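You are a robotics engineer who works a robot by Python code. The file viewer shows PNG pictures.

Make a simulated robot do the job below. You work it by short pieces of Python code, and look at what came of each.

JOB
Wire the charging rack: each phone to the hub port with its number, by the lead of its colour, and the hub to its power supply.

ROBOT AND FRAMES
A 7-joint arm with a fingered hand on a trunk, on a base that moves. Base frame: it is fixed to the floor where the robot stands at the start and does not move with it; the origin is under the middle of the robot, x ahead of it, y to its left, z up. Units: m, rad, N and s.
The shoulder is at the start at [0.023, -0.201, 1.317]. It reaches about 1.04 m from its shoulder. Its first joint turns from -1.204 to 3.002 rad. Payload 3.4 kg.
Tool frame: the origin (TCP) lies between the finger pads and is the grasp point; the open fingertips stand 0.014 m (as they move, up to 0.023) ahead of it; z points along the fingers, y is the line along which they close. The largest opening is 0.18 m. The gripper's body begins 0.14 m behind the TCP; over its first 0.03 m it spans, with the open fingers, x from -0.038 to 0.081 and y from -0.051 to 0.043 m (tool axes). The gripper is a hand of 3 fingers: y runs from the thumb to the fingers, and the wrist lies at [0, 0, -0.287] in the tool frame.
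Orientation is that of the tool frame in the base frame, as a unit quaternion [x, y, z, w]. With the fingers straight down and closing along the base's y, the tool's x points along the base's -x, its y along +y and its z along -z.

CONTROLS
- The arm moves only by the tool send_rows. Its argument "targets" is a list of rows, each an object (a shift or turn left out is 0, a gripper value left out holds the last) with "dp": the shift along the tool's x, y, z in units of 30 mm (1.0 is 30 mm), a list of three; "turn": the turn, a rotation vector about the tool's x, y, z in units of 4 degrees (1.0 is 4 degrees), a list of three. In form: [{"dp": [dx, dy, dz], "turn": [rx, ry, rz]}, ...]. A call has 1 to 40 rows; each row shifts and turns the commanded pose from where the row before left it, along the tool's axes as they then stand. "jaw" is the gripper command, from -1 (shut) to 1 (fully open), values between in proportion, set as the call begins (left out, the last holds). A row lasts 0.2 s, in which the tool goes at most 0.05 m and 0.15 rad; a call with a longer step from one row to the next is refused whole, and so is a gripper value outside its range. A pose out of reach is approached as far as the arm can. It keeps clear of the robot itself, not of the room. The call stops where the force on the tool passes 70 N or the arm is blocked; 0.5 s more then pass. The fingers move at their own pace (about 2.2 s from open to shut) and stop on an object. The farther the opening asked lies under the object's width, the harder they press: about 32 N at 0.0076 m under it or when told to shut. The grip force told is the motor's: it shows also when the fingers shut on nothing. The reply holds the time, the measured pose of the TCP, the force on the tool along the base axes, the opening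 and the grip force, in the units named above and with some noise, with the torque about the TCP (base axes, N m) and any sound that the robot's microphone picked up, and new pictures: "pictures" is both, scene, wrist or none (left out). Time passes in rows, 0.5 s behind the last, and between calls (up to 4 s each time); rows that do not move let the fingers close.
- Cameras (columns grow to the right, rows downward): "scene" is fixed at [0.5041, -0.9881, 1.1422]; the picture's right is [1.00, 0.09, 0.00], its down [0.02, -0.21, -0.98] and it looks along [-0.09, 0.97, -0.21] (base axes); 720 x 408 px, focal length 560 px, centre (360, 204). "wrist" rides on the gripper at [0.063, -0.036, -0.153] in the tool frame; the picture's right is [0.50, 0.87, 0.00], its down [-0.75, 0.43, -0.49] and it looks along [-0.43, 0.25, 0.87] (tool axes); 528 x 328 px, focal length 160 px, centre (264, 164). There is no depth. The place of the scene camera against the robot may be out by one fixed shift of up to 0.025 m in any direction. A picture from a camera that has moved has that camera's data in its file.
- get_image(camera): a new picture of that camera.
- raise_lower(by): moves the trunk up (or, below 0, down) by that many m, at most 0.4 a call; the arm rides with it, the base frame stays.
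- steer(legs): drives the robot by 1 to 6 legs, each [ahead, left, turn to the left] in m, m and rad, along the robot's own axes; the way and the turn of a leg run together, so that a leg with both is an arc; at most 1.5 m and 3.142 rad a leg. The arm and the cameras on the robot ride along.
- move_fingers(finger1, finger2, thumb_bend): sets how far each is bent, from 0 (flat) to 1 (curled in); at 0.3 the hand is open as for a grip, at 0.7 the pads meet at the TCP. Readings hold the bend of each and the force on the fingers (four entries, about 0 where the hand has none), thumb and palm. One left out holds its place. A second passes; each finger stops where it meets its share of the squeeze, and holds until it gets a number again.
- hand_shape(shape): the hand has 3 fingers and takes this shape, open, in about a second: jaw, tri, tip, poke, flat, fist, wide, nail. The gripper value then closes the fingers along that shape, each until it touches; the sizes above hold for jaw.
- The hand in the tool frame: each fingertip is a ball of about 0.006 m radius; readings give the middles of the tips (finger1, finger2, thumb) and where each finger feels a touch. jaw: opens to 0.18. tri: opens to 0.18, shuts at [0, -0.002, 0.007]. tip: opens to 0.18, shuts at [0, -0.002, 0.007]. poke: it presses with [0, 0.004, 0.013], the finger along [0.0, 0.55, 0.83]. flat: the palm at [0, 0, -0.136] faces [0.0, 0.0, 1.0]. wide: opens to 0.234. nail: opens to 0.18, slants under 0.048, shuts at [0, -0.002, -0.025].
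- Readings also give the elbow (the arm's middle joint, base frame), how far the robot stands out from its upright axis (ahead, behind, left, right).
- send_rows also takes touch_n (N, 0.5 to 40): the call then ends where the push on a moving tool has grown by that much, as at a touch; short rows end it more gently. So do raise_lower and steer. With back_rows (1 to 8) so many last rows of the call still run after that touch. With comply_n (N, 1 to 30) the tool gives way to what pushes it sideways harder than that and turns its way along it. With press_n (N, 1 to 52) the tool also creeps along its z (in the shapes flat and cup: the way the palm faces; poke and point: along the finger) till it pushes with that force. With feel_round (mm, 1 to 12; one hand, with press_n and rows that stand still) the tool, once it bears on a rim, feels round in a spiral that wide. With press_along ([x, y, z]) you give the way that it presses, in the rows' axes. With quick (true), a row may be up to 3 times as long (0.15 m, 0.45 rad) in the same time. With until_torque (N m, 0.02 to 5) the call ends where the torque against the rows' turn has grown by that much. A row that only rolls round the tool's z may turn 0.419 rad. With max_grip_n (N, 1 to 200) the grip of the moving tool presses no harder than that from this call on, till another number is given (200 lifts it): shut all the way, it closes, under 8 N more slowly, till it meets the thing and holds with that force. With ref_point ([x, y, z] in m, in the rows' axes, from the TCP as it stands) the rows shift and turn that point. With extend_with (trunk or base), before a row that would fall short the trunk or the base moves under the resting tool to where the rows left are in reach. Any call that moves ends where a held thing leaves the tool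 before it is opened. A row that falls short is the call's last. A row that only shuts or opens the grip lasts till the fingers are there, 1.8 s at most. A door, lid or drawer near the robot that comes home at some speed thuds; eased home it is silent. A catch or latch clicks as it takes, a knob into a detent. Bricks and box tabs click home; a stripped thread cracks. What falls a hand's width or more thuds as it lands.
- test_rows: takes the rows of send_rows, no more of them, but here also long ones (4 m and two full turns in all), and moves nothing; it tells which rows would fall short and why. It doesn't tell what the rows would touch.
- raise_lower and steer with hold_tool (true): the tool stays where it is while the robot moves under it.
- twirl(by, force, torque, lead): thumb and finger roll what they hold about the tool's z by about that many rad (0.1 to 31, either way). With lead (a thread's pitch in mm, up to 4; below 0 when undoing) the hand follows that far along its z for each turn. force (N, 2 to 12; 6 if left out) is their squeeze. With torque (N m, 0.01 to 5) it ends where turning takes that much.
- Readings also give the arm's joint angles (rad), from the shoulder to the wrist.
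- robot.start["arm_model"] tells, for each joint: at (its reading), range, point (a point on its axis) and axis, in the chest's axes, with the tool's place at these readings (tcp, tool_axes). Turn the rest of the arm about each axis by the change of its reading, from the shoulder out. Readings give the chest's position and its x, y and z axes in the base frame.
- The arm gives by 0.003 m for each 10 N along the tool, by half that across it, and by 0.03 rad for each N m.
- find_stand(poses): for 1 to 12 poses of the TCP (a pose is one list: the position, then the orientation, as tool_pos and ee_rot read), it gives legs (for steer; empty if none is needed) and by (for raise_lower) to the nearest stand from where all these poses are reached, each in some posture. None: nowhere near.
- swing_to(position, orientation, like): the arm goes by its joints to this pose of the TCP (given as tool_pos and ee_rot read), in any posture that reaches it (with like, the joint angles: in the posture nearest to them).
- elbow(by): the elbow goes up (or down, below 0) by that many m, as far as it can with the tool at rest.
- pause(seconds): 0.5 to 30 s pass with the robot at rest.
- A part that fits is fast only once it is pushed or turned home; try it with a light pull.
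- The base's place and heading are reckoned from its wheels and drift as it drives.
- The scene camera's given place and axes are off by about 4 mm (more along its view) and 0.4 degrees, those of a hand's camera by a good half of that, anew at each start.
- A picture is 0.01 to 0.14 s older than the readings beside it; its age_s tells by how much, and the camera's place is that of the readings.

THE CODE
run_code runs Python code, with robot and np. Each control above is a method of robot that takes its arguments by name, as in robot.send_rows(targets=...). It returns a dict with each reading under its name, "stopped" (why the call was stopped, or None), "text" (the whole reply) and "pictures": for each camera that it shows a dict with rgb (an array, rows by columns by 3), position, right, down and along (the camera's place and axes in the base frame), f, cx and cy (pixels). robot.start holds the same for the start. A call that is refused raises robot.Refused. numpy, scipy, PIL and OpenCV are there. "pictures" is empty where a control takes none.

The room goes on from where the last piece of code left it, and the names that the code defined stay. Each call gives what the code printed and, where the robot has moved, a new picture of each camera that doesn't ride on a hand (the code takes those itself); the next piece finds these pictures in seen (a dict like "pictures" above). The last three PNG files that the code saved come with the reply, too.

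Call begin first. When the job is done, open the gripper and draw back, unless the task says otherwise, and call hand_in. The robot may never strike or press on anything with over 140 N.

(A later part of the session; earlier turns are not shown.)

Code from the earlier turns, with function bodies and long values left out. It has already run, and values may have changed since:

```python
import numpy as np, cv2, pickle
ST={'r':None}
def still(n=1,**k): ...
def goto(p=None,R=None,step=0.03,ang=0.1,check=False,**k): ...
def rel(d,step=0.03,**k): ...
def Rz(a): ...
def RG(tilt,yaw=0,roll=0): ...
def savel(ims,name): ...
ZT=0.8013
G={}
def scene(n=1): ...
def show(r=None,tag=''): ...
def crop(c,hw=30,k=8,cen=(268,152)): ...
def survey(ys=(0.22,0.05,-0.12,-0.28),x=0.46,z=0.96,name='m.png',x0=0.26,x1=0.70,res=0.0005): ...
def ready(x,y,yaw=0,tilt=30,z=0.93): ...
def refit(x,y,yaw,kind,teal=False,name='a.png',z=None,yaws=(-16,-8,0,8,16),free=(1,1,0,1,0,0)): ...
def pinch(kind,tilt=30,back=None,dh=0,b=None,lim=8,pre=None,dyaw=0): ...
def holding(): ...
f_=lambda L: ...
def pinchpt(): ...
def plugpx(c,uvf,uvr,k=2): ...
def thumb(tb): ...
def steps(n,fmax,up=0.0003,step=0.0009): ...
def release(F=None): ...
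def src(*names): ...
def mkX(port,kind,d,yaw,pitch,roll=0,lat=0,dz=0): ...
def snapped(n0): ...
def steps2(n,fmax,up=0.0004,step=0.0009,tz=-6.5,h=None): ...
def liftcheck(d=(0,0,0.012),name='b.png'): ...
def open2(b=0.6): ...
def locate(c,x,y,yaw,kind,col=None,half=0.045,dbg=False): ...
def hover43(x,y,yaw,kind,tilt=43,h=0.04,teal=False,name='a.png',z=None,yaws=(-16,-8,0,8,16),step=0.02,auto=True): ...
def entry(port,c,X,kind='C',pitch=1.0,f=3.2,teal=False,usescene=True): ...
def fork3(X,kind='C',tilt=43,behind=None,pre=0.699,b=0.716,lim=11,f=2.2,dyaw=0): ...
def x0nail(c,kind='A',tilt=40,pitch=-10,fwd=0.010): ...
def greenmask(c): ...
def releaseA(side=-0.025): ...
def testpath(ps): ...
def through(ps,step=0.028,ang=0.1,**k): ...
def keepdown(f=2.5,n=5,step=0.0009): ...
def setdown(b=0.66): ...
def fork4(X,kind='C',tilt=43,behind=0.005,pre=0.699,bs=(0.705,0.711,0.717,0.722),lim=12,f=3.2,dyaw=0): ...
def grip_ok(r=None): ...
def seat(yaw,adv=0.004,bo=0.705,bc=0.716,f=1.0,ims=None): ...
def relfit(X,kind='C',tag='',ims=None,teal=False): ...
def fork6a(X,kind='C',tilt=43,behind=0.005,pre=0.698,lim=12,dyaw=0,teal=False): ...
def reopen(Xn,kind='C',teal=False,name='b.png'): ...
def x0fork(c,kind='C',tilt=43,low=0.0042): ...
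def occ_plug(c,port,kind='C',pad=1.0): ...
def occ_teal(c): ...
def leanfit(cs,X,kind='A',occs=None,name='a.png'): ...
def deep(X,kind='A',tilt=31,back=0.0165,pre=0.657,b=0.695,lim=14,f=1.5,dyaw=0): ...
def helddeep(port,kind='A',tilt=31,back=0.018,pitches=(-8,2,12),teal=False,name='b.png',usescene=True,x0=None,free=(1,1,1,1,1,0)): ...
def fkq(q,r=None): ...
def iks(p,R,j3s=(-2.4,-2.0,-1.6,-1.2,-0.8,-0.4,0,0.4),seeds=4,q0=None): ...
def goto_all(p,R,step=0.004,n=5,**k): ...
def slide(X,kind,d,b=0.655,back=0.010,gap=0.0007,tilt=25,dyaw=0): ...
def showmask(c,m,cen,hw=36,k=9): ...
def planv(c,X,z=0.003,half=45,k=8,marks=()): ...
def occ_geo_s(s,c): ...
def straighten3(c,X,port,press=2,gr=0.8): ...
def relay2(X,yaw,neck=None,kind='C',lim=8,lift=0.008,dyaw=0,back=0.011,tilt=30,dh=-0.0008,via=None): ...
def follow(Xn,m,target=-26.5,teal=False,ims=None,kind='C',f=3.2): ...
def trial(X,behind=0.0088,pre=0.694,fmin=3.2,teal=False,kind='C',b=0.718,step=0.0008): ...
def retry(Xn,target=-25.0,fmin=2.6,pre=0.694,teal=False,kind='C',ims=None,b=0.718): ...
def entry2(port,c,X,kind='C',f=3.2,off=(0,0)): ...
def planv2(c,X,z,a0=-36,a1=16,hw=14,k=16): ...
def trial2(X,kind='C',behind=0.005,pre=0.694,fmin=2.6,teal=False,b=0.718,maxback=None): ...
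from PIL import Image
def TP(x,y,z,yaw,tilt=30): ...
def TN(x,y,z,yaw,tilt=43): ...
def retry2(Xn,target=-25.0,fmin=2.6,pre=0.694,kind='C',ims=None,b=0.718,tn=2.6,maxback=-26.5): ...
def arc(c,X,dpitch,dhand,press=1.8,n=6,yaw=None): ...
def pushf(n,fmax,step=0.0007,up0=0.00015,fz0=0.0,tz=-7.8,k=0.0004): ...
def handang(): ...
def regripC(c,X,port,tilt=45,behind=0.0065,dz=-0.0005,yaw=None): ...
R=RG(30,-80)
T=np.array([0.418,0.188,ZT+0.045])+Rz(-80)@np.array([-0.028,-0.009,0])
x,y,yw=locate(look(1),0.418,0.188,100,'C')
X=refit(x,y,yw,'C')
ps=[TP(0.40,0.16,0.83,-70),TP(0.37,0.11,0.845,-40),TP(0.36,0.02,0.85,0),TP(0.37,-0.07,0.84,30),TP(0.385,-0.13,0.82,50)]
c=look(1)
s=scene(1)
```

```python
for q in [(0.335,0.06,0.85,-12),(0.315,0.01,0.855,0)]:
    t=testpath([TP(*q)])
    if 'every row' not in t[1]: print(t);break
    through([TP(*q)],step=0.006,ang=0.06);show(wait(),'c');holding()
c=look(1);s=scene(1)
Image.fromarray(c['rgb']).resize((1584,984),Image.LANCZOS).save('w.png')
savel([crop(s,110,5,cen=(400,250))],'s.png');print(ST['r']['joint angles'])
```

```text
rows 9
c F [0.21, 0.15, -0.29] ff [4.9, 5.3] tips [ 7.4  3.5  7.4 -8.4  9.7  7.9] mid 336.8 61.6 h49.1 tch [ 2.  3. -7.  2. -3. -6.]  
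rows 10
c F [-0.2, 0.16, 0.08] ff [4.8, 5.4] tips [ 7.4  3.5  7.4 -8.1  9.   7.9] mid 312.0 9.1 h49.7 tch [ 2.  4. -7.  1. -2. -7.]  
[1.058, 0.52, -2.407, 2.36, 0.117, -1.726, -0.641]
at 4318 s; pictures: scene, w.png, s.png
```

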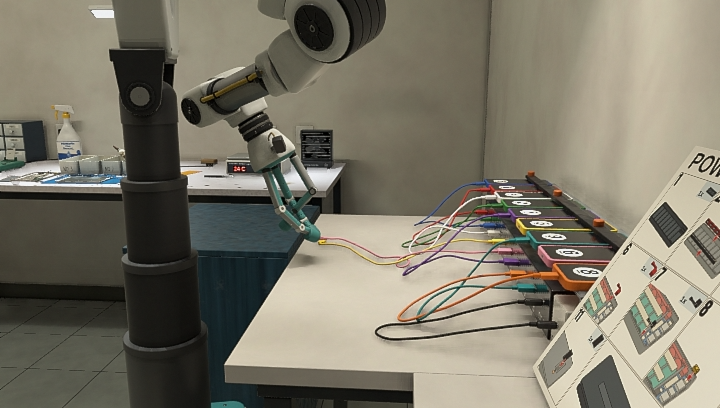

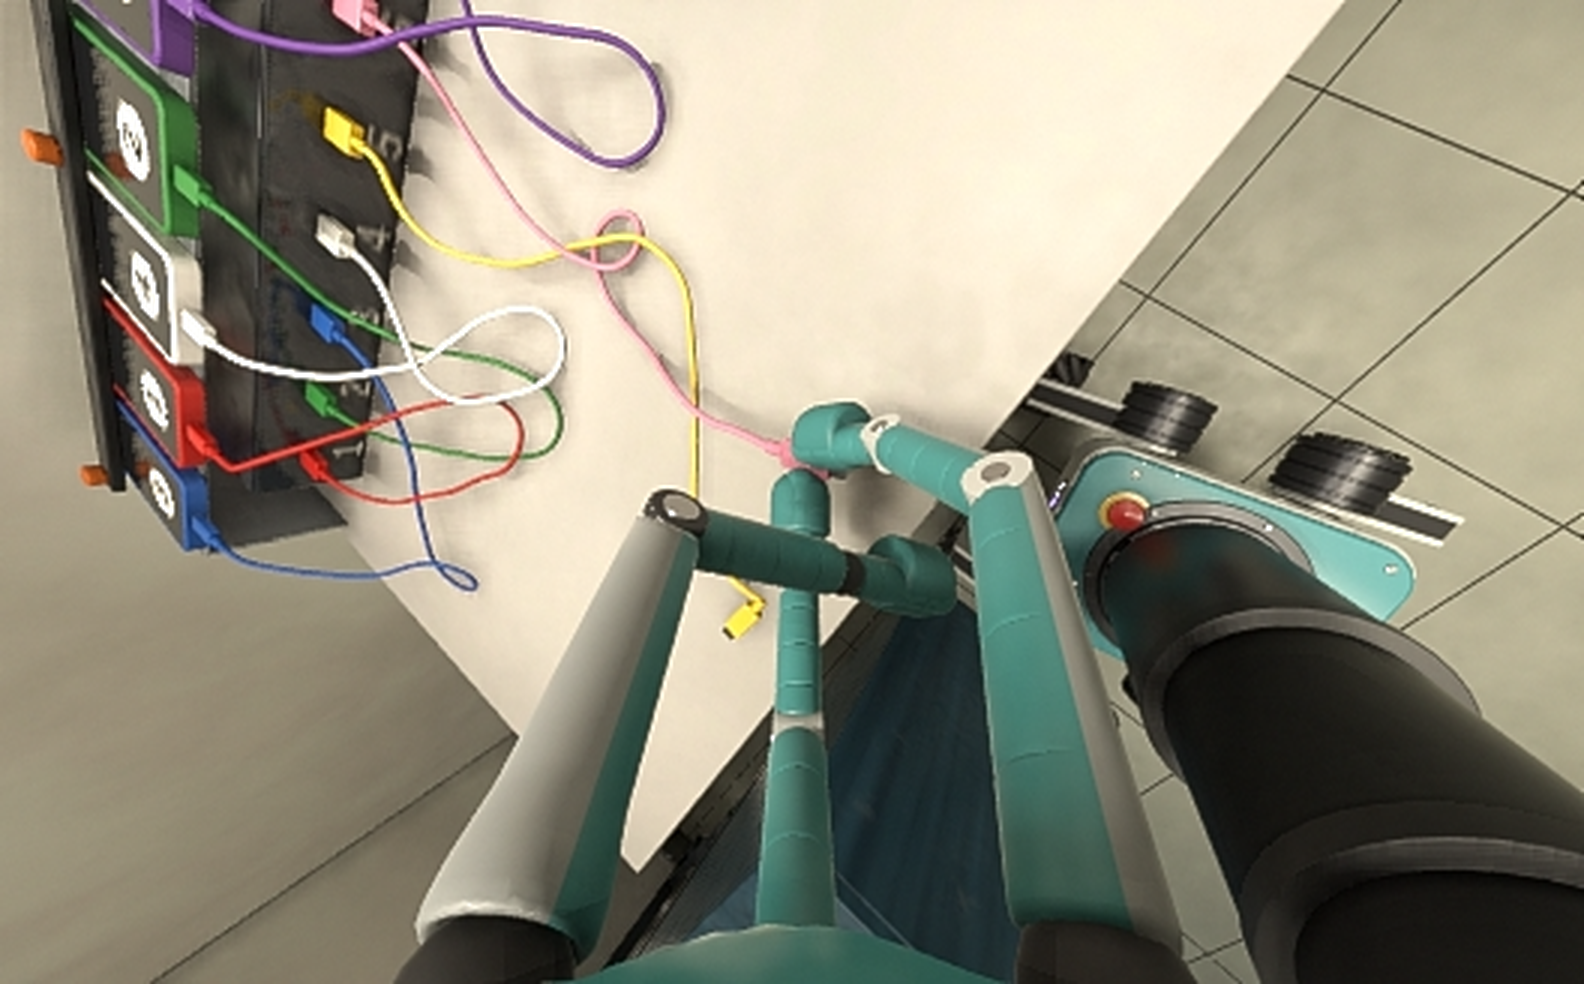

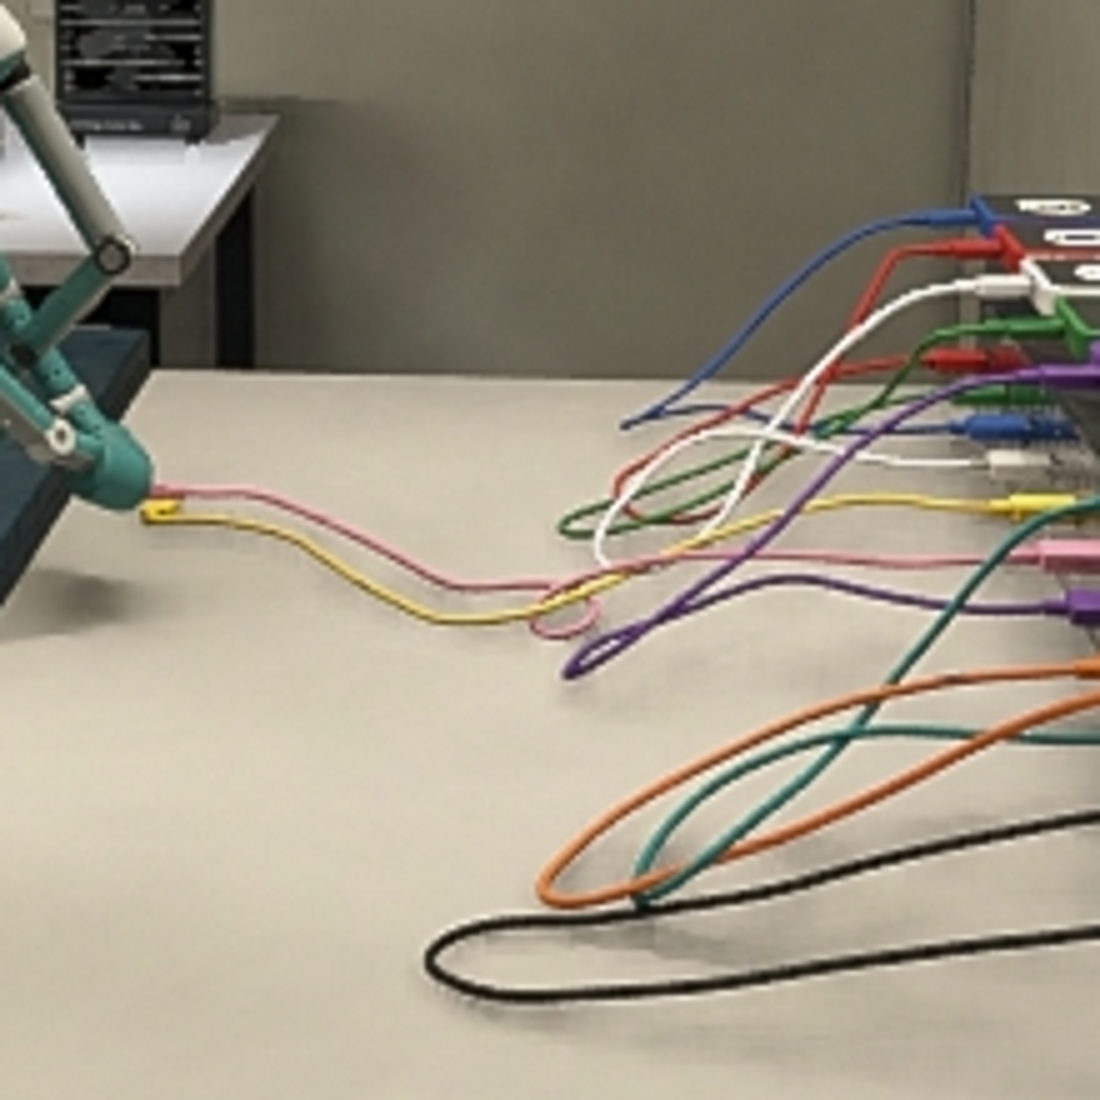

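```python
for q in [(0.335,0.07,0.855,-20),(0.345,0.14,0.86,-40),(0.335,0.19,0.865,-40)]:
    t=testpath([TP(*q)])
    if 'every row' not in t[1]: print(t);break
    through([TP(*q)],step=0.006,ang=0.06);show(wait(),'c');holding()
c=look(1);s=scene(1)
Image.fromarray(c['rgb']).resize((1584,984),Image.LANCZOS).save('w.png')
savel([crop(s,110,5,cen=(400,250))],'s.png');print(ST['r']['joint angles'])
```

```text
rows 11
c F [-0.02, 0.11, 0.29] ff [4.8, 5.3] tips [ 7.4  3.5  7.4 -8.   9.   9.1] mid 333.4 71.2 h52.4 tch [ 3.  3. -7.  0. -2. -6.]  
rows 12
c F [0.03, -0.37, 0.2] ff [4.7, 5.2] tips [ 7.4  3.5  7.4 -8.   9.   9.1] mid 343.8 141.3 h54.7 tch [ 4.  1. -7.  0. -3. -7.]  
rows 9
c F [0.14, -0.36, -0.11] ff [4.8, 5.1] tips [ 7.4  3.5  7.4 -8.   9.   9.1] mid 335.4 191.0 h61.3 tch [ 4.  2. -7. -1. -2. -6.]  
[1.147, -0.056, -2.049, 1.831, 0.963, -1.813, -0.119]
at 4328 s; pictures: scene, w.png, s.png
```

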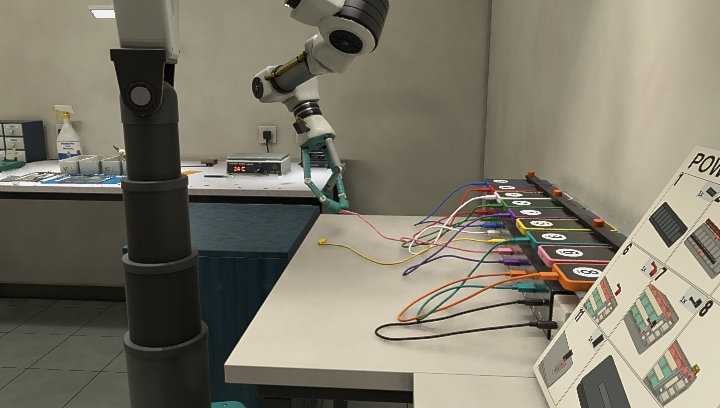

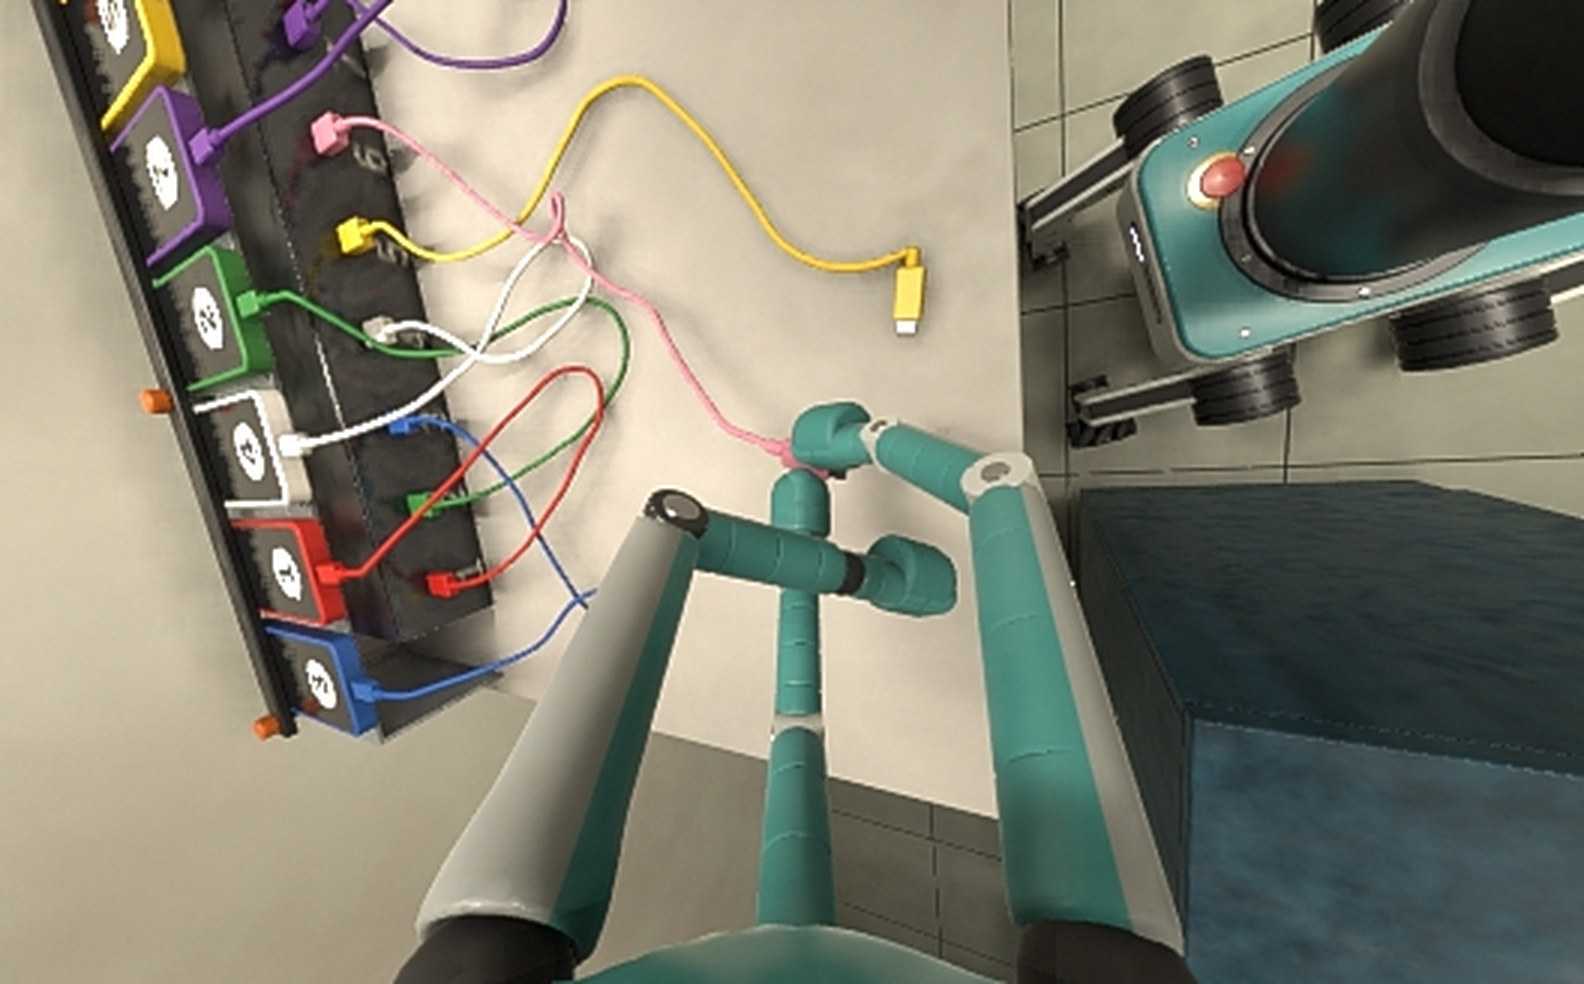

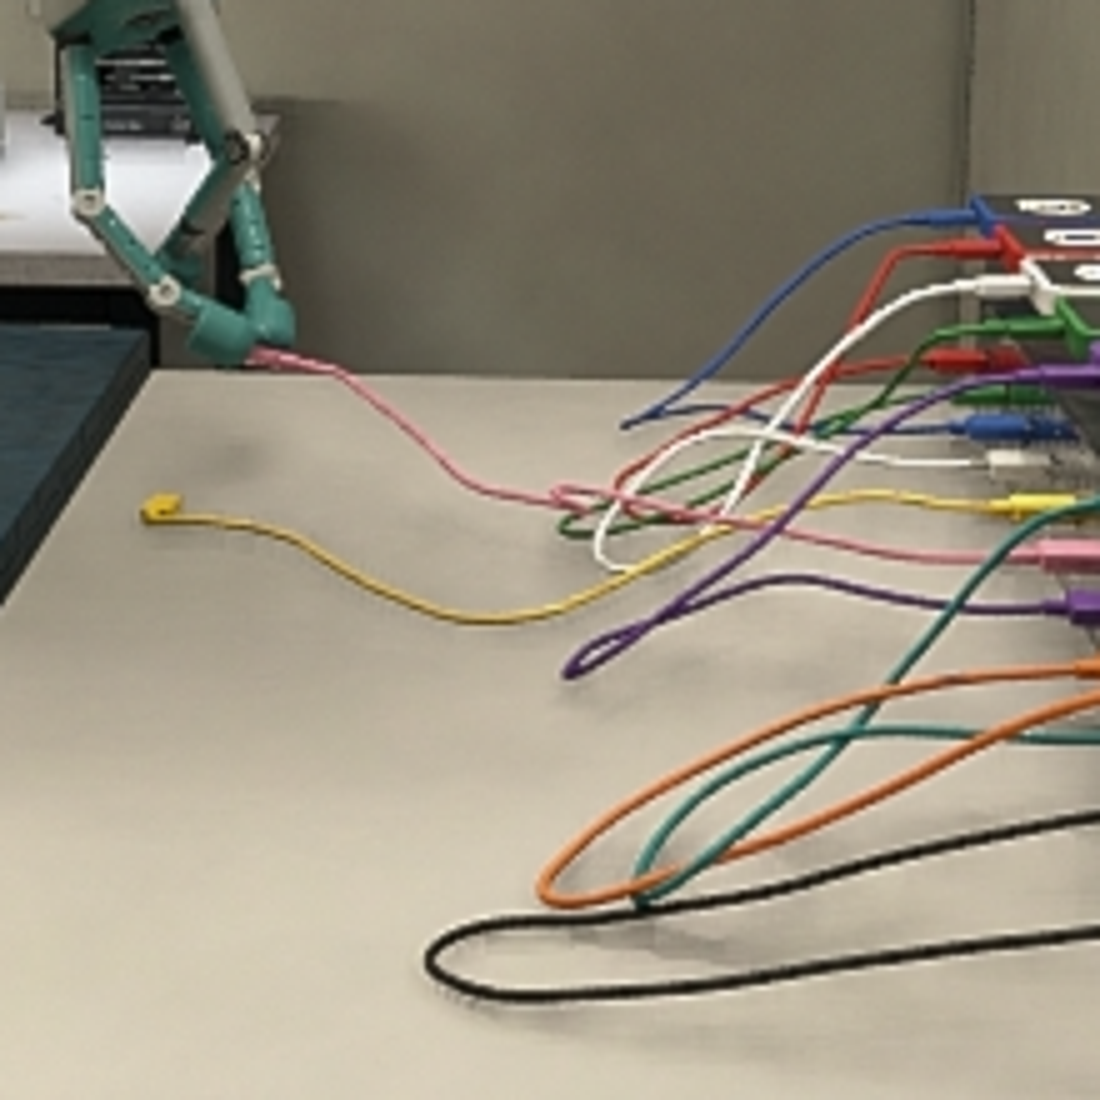

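```python
ims=[]
for i in range(1,6):
    through([TP(0.335-0.007*i,0.19+0.008*i,0.865,-40)],step=0.004,ang=0.06);r=wait();show(r,'c');holding()
    if np.linalg.norm(r['mean force'][:2])>0.9: break
c=look(1);s=scene(1)
Image.fromarray(c['rgb']).resize((1584,984),Image.LANCZOS).save('w.png')
savel([crop(s,110,5,cen=(400,250))],'s.png');print(ST['r']['joint angles'])
```

```text
rows 3
c F [0.11, 0.13, 0.18] ff [4.9, 5.1] tips [ 7.4  3.5  7.4 -8.   9.   9.1] mid 327.3 198.4 h62.6 tch [ 3.  1. -6.  0. -2. -5.]  
rows 3
c F [0.28, 0.01, 0.02] ff [4.8, 5.0] tips [ 7.4  3.5  7.4 -8.   9.   9.1] mid 319.9 207.7 h61.2 tch [ 4.  1. -7. -1. -2. -6.]  
rows 3
c F [-0.08, 0.06, -0.61] ff [4.8, 5.0] tips [ 7.4  3.5  7.4 -8.   9.   9.1] mid 313.8 215.2 h61.4 tch [ 3.  1. -6. -0. -2. -7.]  
rows 3
c F [0.47, -0.24, 0.2] ff [5.0, 5.1] tips [ 5.6  2.   7.4 -8.   9.   9.1] mid 306.0 222.1 h61.4 tch [ 2.  1. -8. -1. -3. -6.]  
rows 3
c F [0.5, -0.7, 0.02] ff [4.9, 5.0] tips [ 5.6  2.   7.4 -8.5  8.2  7.9] mid 301.4 231.2 h61.4 tch [ 1.  1. -8. -0. -1. -7.]  
[1.101, -0.176, -2.035, 1.738, 0.983, -1.843, -0.096]
at 4336 s; pictures: scene, w.png, s.png
```

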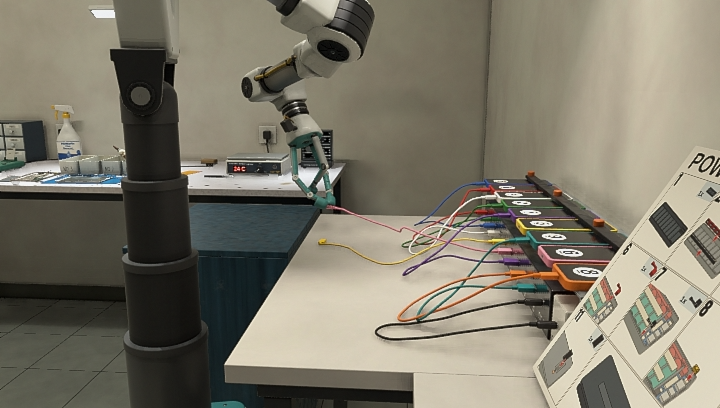

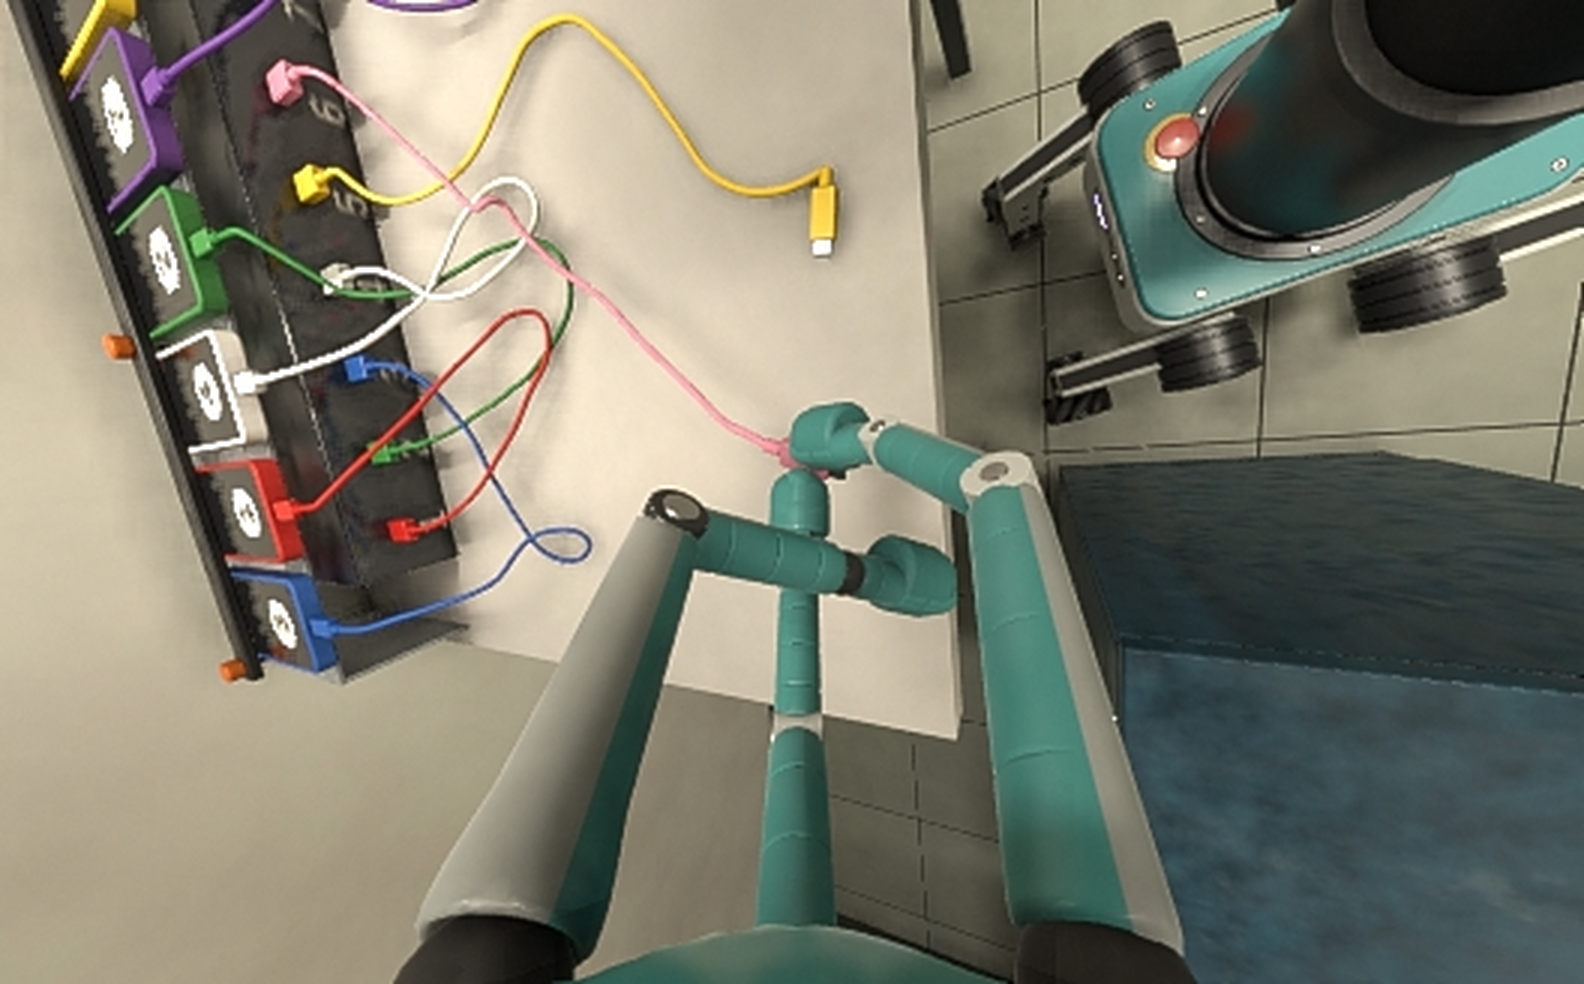

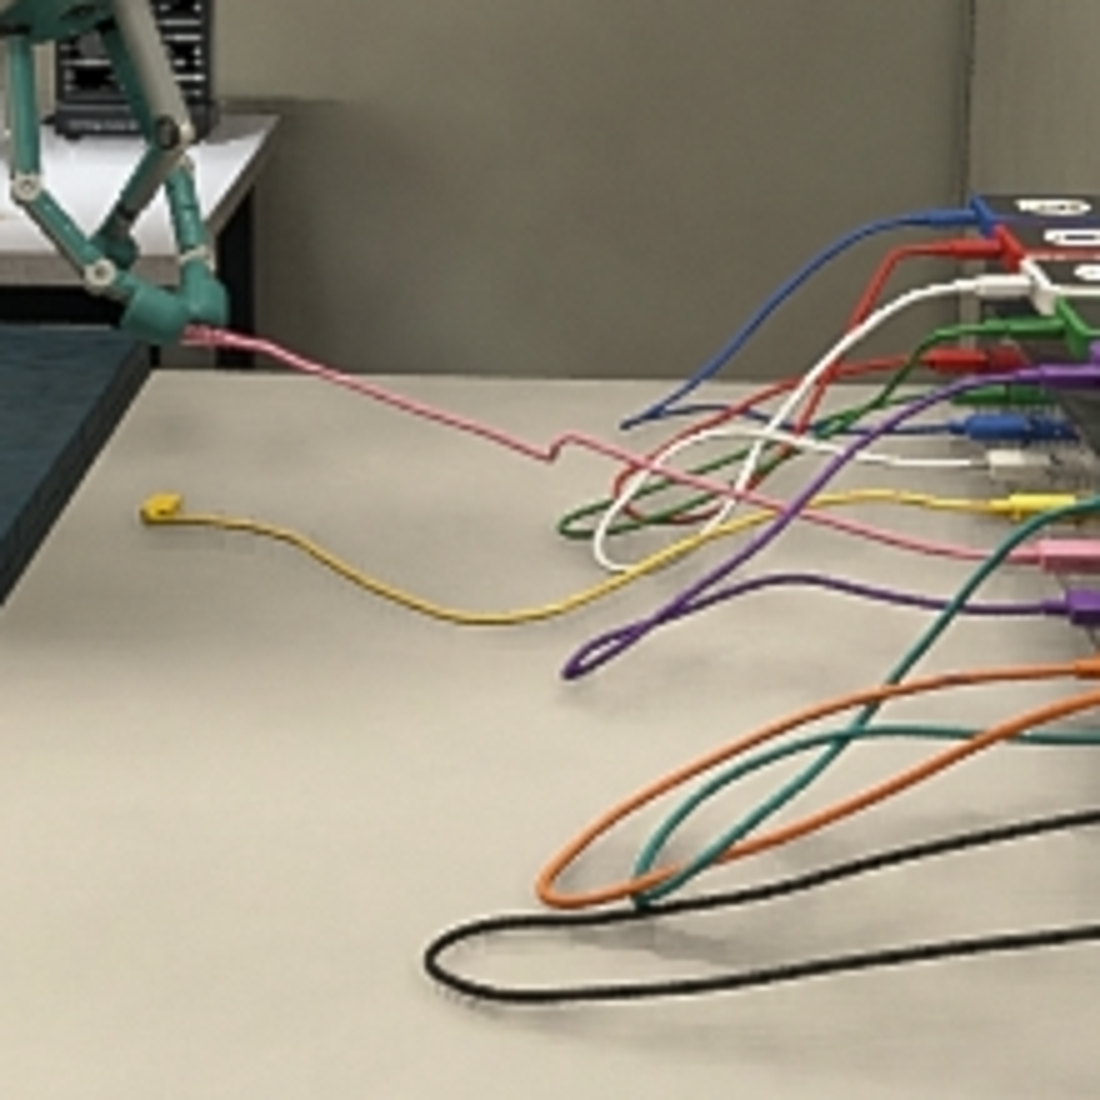

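```python
through([TP(0.2965,0.2335,0.865,-40)],step=0.002,ang=0.06);r=wait();show(r,'c');holding()
for q in [(0.31,0.19,0.865,-35),(0.305,0.12,0.868,-22),(0.305,0.04,0.868,-8)]:
    t=testpath([TP(*q)])
    if 'every row' not in t[1]: print(t);break
    through([TP(*q)],step=0.007,ang=0.06);show(wait(),'c');holding()
c=look(1);s=scene(1)
Image.fromarray(c['rgb']).resize((1584,984),Image.LANCZOS).save('w.png')
savel([crop(s,110,5,cen=(400,250))],'s.png');print(ST['r']['joint angles'])
```

```text
rows 3
c F [0.57, -0.84, -0.05] ff [4.9, 4.8] tips [ 5.6  2.   7.4 -8.5  8.2  7.9] mid 297.1 235.1 h63.8 tch [ 2.  1. -8. -0. -2. -8.]  
rows 7
c F [0.07, -0.08, -0.15] ff [4.8, 5.0] tips [ 5.6  2.   7.4 -7.6  9.1  8.5] mid 311.2 192.3 h60.8 tch [ 2.  2. -8.  2. -2. -6.]  
rows 11
c F [0.05, 0.03, -0.16] ff [4.7, 5.0] tips [ 5.6  2.   7.4 -7.6  9.1  8.5] mid 303.8 119.9 h64.3 tch [ 1.  1. -7.  1. -2. -6.]  
rows 12
c F [0.07, -0.23, -0.36] ff [4.8, 5.0] tips [ 5.6  2.   7.4 -7.6  9.1  8.5] mid 303.5 41.3 h65.2 tch [ 1.  1. -7.  2. -1. -6.]  
[1.248, 0.251, -2.492, 2.374, 0.429, -1.737, -0.272]
at 4347 s; pictures: scene, w.png, s.png
```

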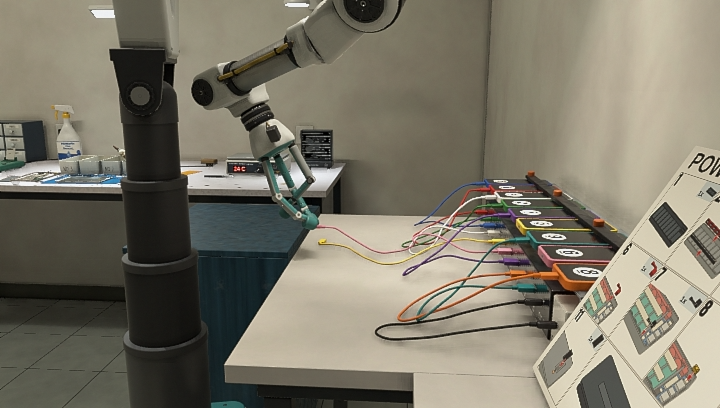

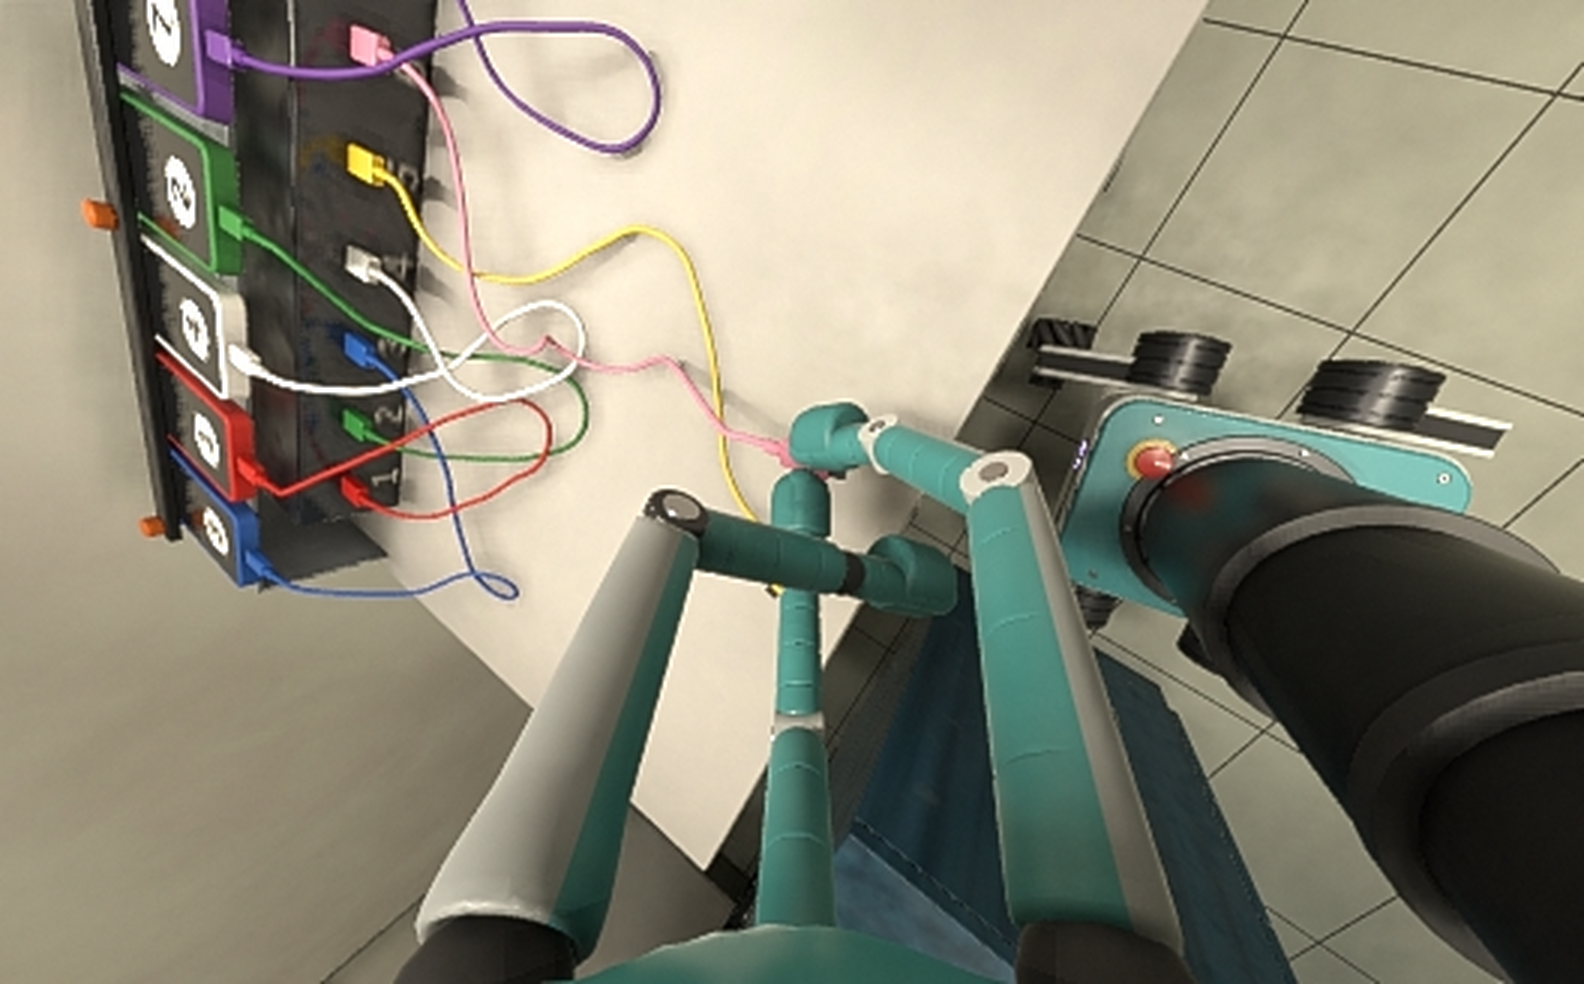

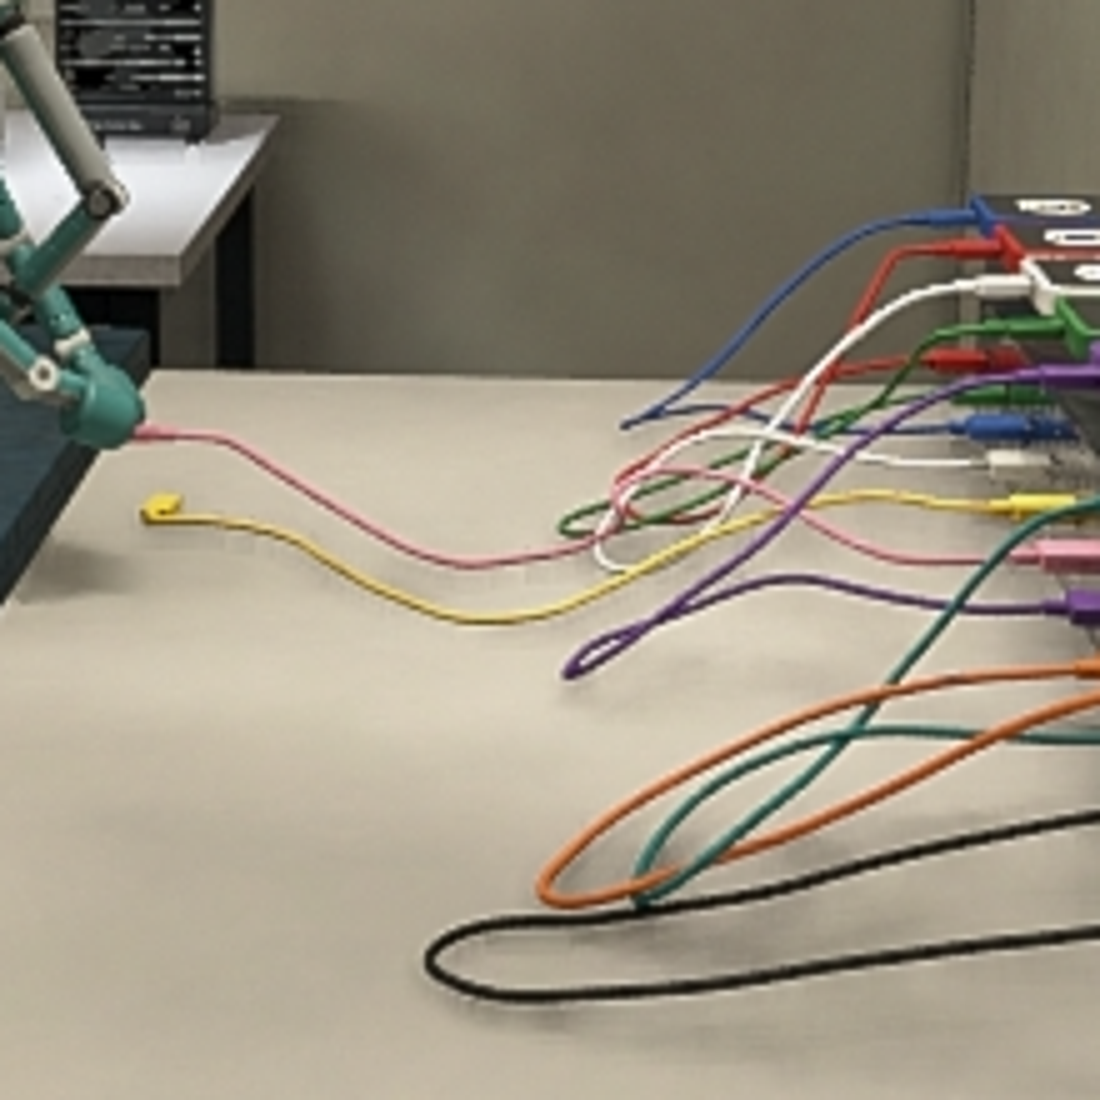

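```python
for q in [(0.315,-0.05,0.87,8,25),(0.33,-0.125,0.865,22,25),(0.355,-0.185,0.845,38,28)]:
    t=testpath([TP(*q)])
    if 'every row' not in t[1]: print(t);break
    through([TP(*q)],step=0.007,ang=0.06);show(wait(),'c');holding()
c=look(1);s=scene(1)
Image.fromarray(c['rgb']).resize((1584,984),Image.LANCZOS).save('w.png')
savel([crop(s,110,5,cen=(400,260))],'s.png');print(ST['r']['joint angles'])
```

```text
rows 13
c F [0.04, 0.17, 0.06] ff [4.8, 4.8] tips [ 5.6  2.   7.4 -7.6  9.1  8.5] mid 315.4 -48.5 h67.9 tch [-0.  1. -8.  2. -1. -6.]  
rows 11
c F [0.06, 0.36, -0.04] ff [4.5, 4.8] tips [ 5.6  2.   7.4 -7.6  9.1  8.5] mid 328.6 -125.5 h62.6 tch [-0.  2. -8.  2.  1. -6.]  
rows 10
c F [-0.21, -0.42, 0.07] ff [4.5, 4.7] tips [ 5.6  2.   7.4 -7.6  9.1  8.5] mid 353.7 -184.2 h40.4 tch [-1.  1. -7.  3.  1. -8.]  
[0.824, 1.485, -2.138, 2.246, -0.356, -0.595, -1.634]
at 4357 s; pictures: scene, w.png, s.png
```

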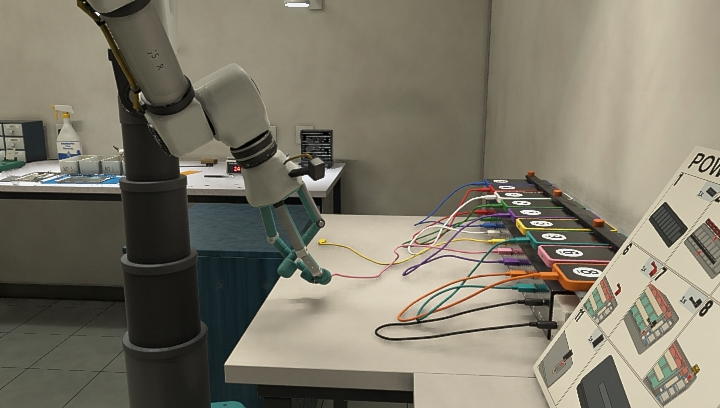

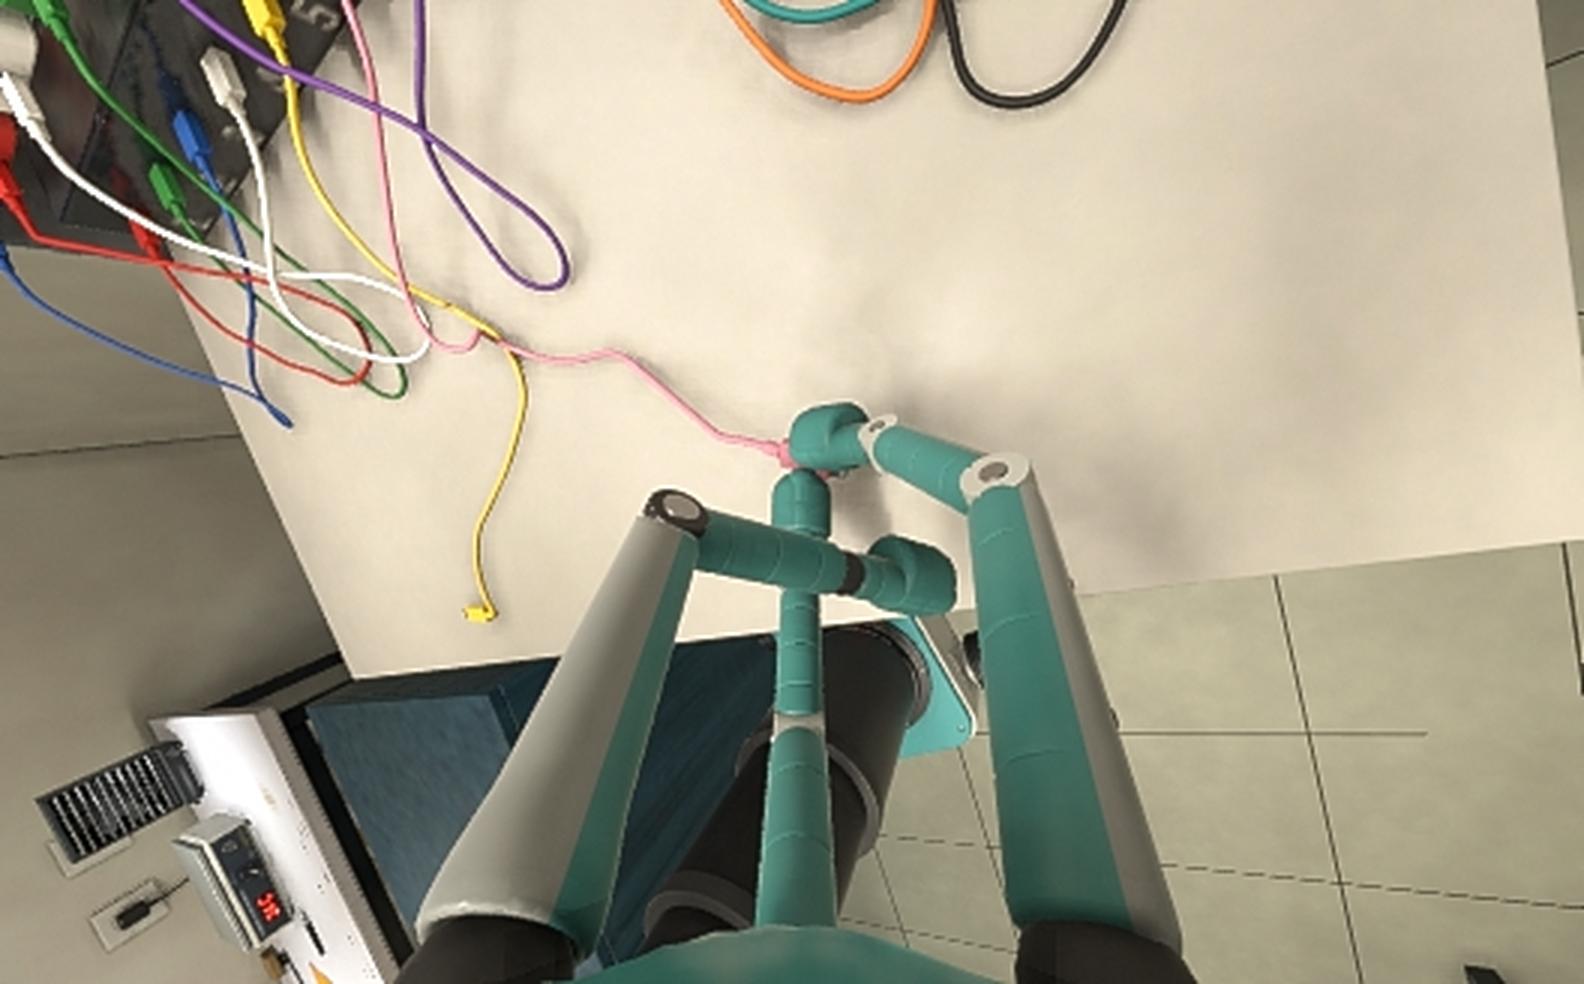

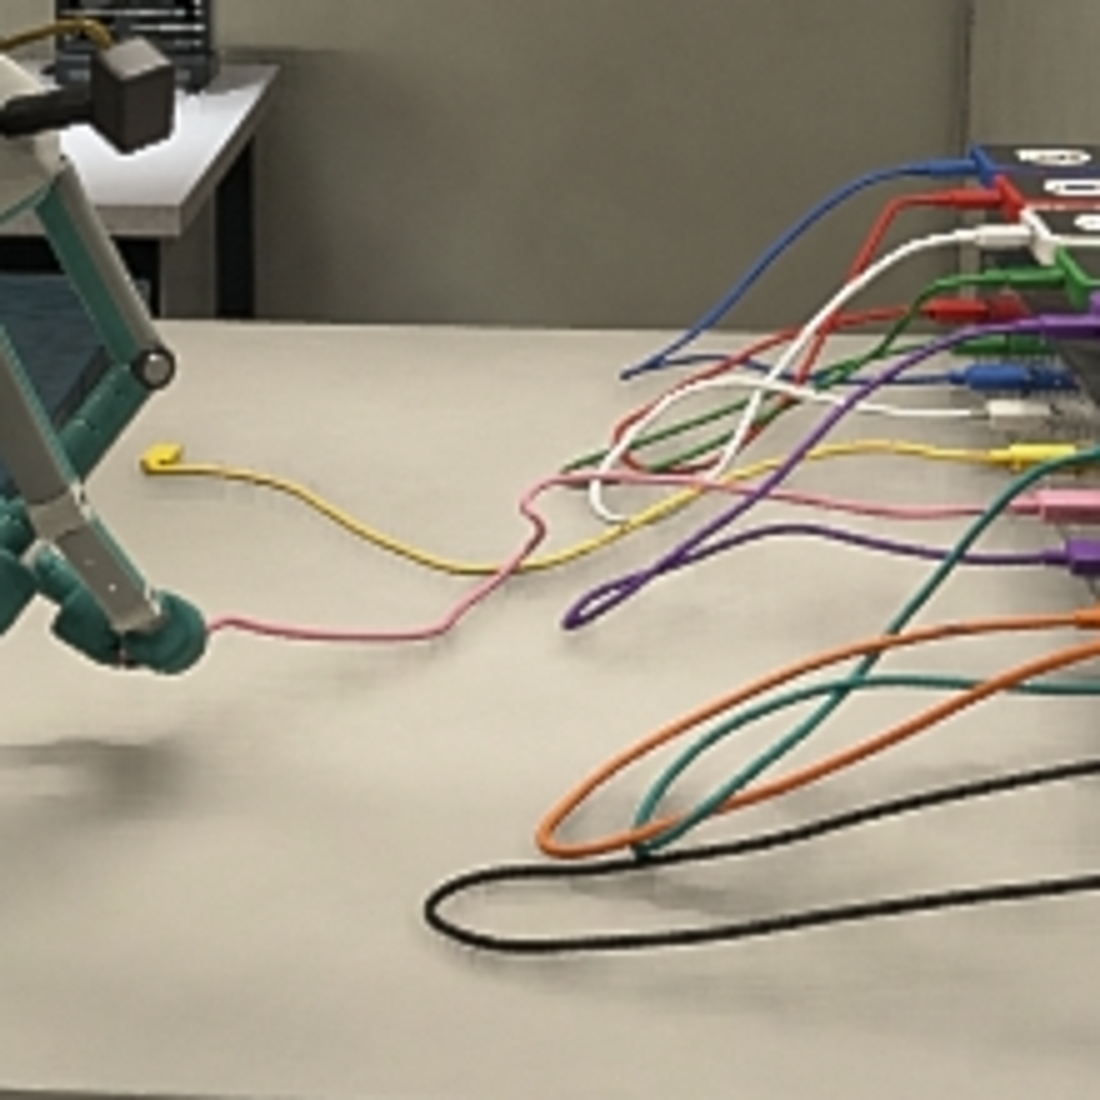

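```python
q=(0.37,-0.20,0.822,48,30)
t=testpath([TP(*q)]);print(t)
through([TP(*q)],step=0.006,ang=0.06);show(wait(),'c');holding()
setdown(b=0.655)
rel([0,0,0.07],step=0.02)
goto(np.array([0.40,-0.18,0.92]),RG(30,-40),step=0.02,ang=0.12);thumb(0.0)
goto(np.array([0.39,-0.17,0.90]),RG(43,-125),step=0.02,ang=0.12)
s=scene(2);savel([crop(s,110,5,cen=(400,260))],'s.png')
X=hover43(0.37,-0.20,-132,'C')
c=G['c'];savel([planv(c,X)],'p.png')
```

```text
(1, 'every row is in reach\nfingertips at the last pose, as now bent (base frame): [[0.376, -0.202, 0.824], [0.362, -0.197, 0.819], [0.327, -0.248, 0.837]]')
rows 6
c F [0.21, -0.11, -0.07] ff [4.6, 4.7] tips [ 5.6  2.   7.4 -7.6  9.1  8.5] mid 369.2 -199.3 h20.1 tch [-1.  1. -8.  2.  2. -6.]  
blob [ 0.3696 -0.1985] -92.6 area 1.34
plug [  0.3696  -0.2094   0.8042 -88.6606   0.       0.    ] rms 0.58 mid [ 0.3694 -0.1993  0.8042] joints [1.143, 0.698, -1.888, 1.745, 1.511, -1.709, 0.567]
at 4383 s; pictures: scene, s.png, a.png, p.png
```

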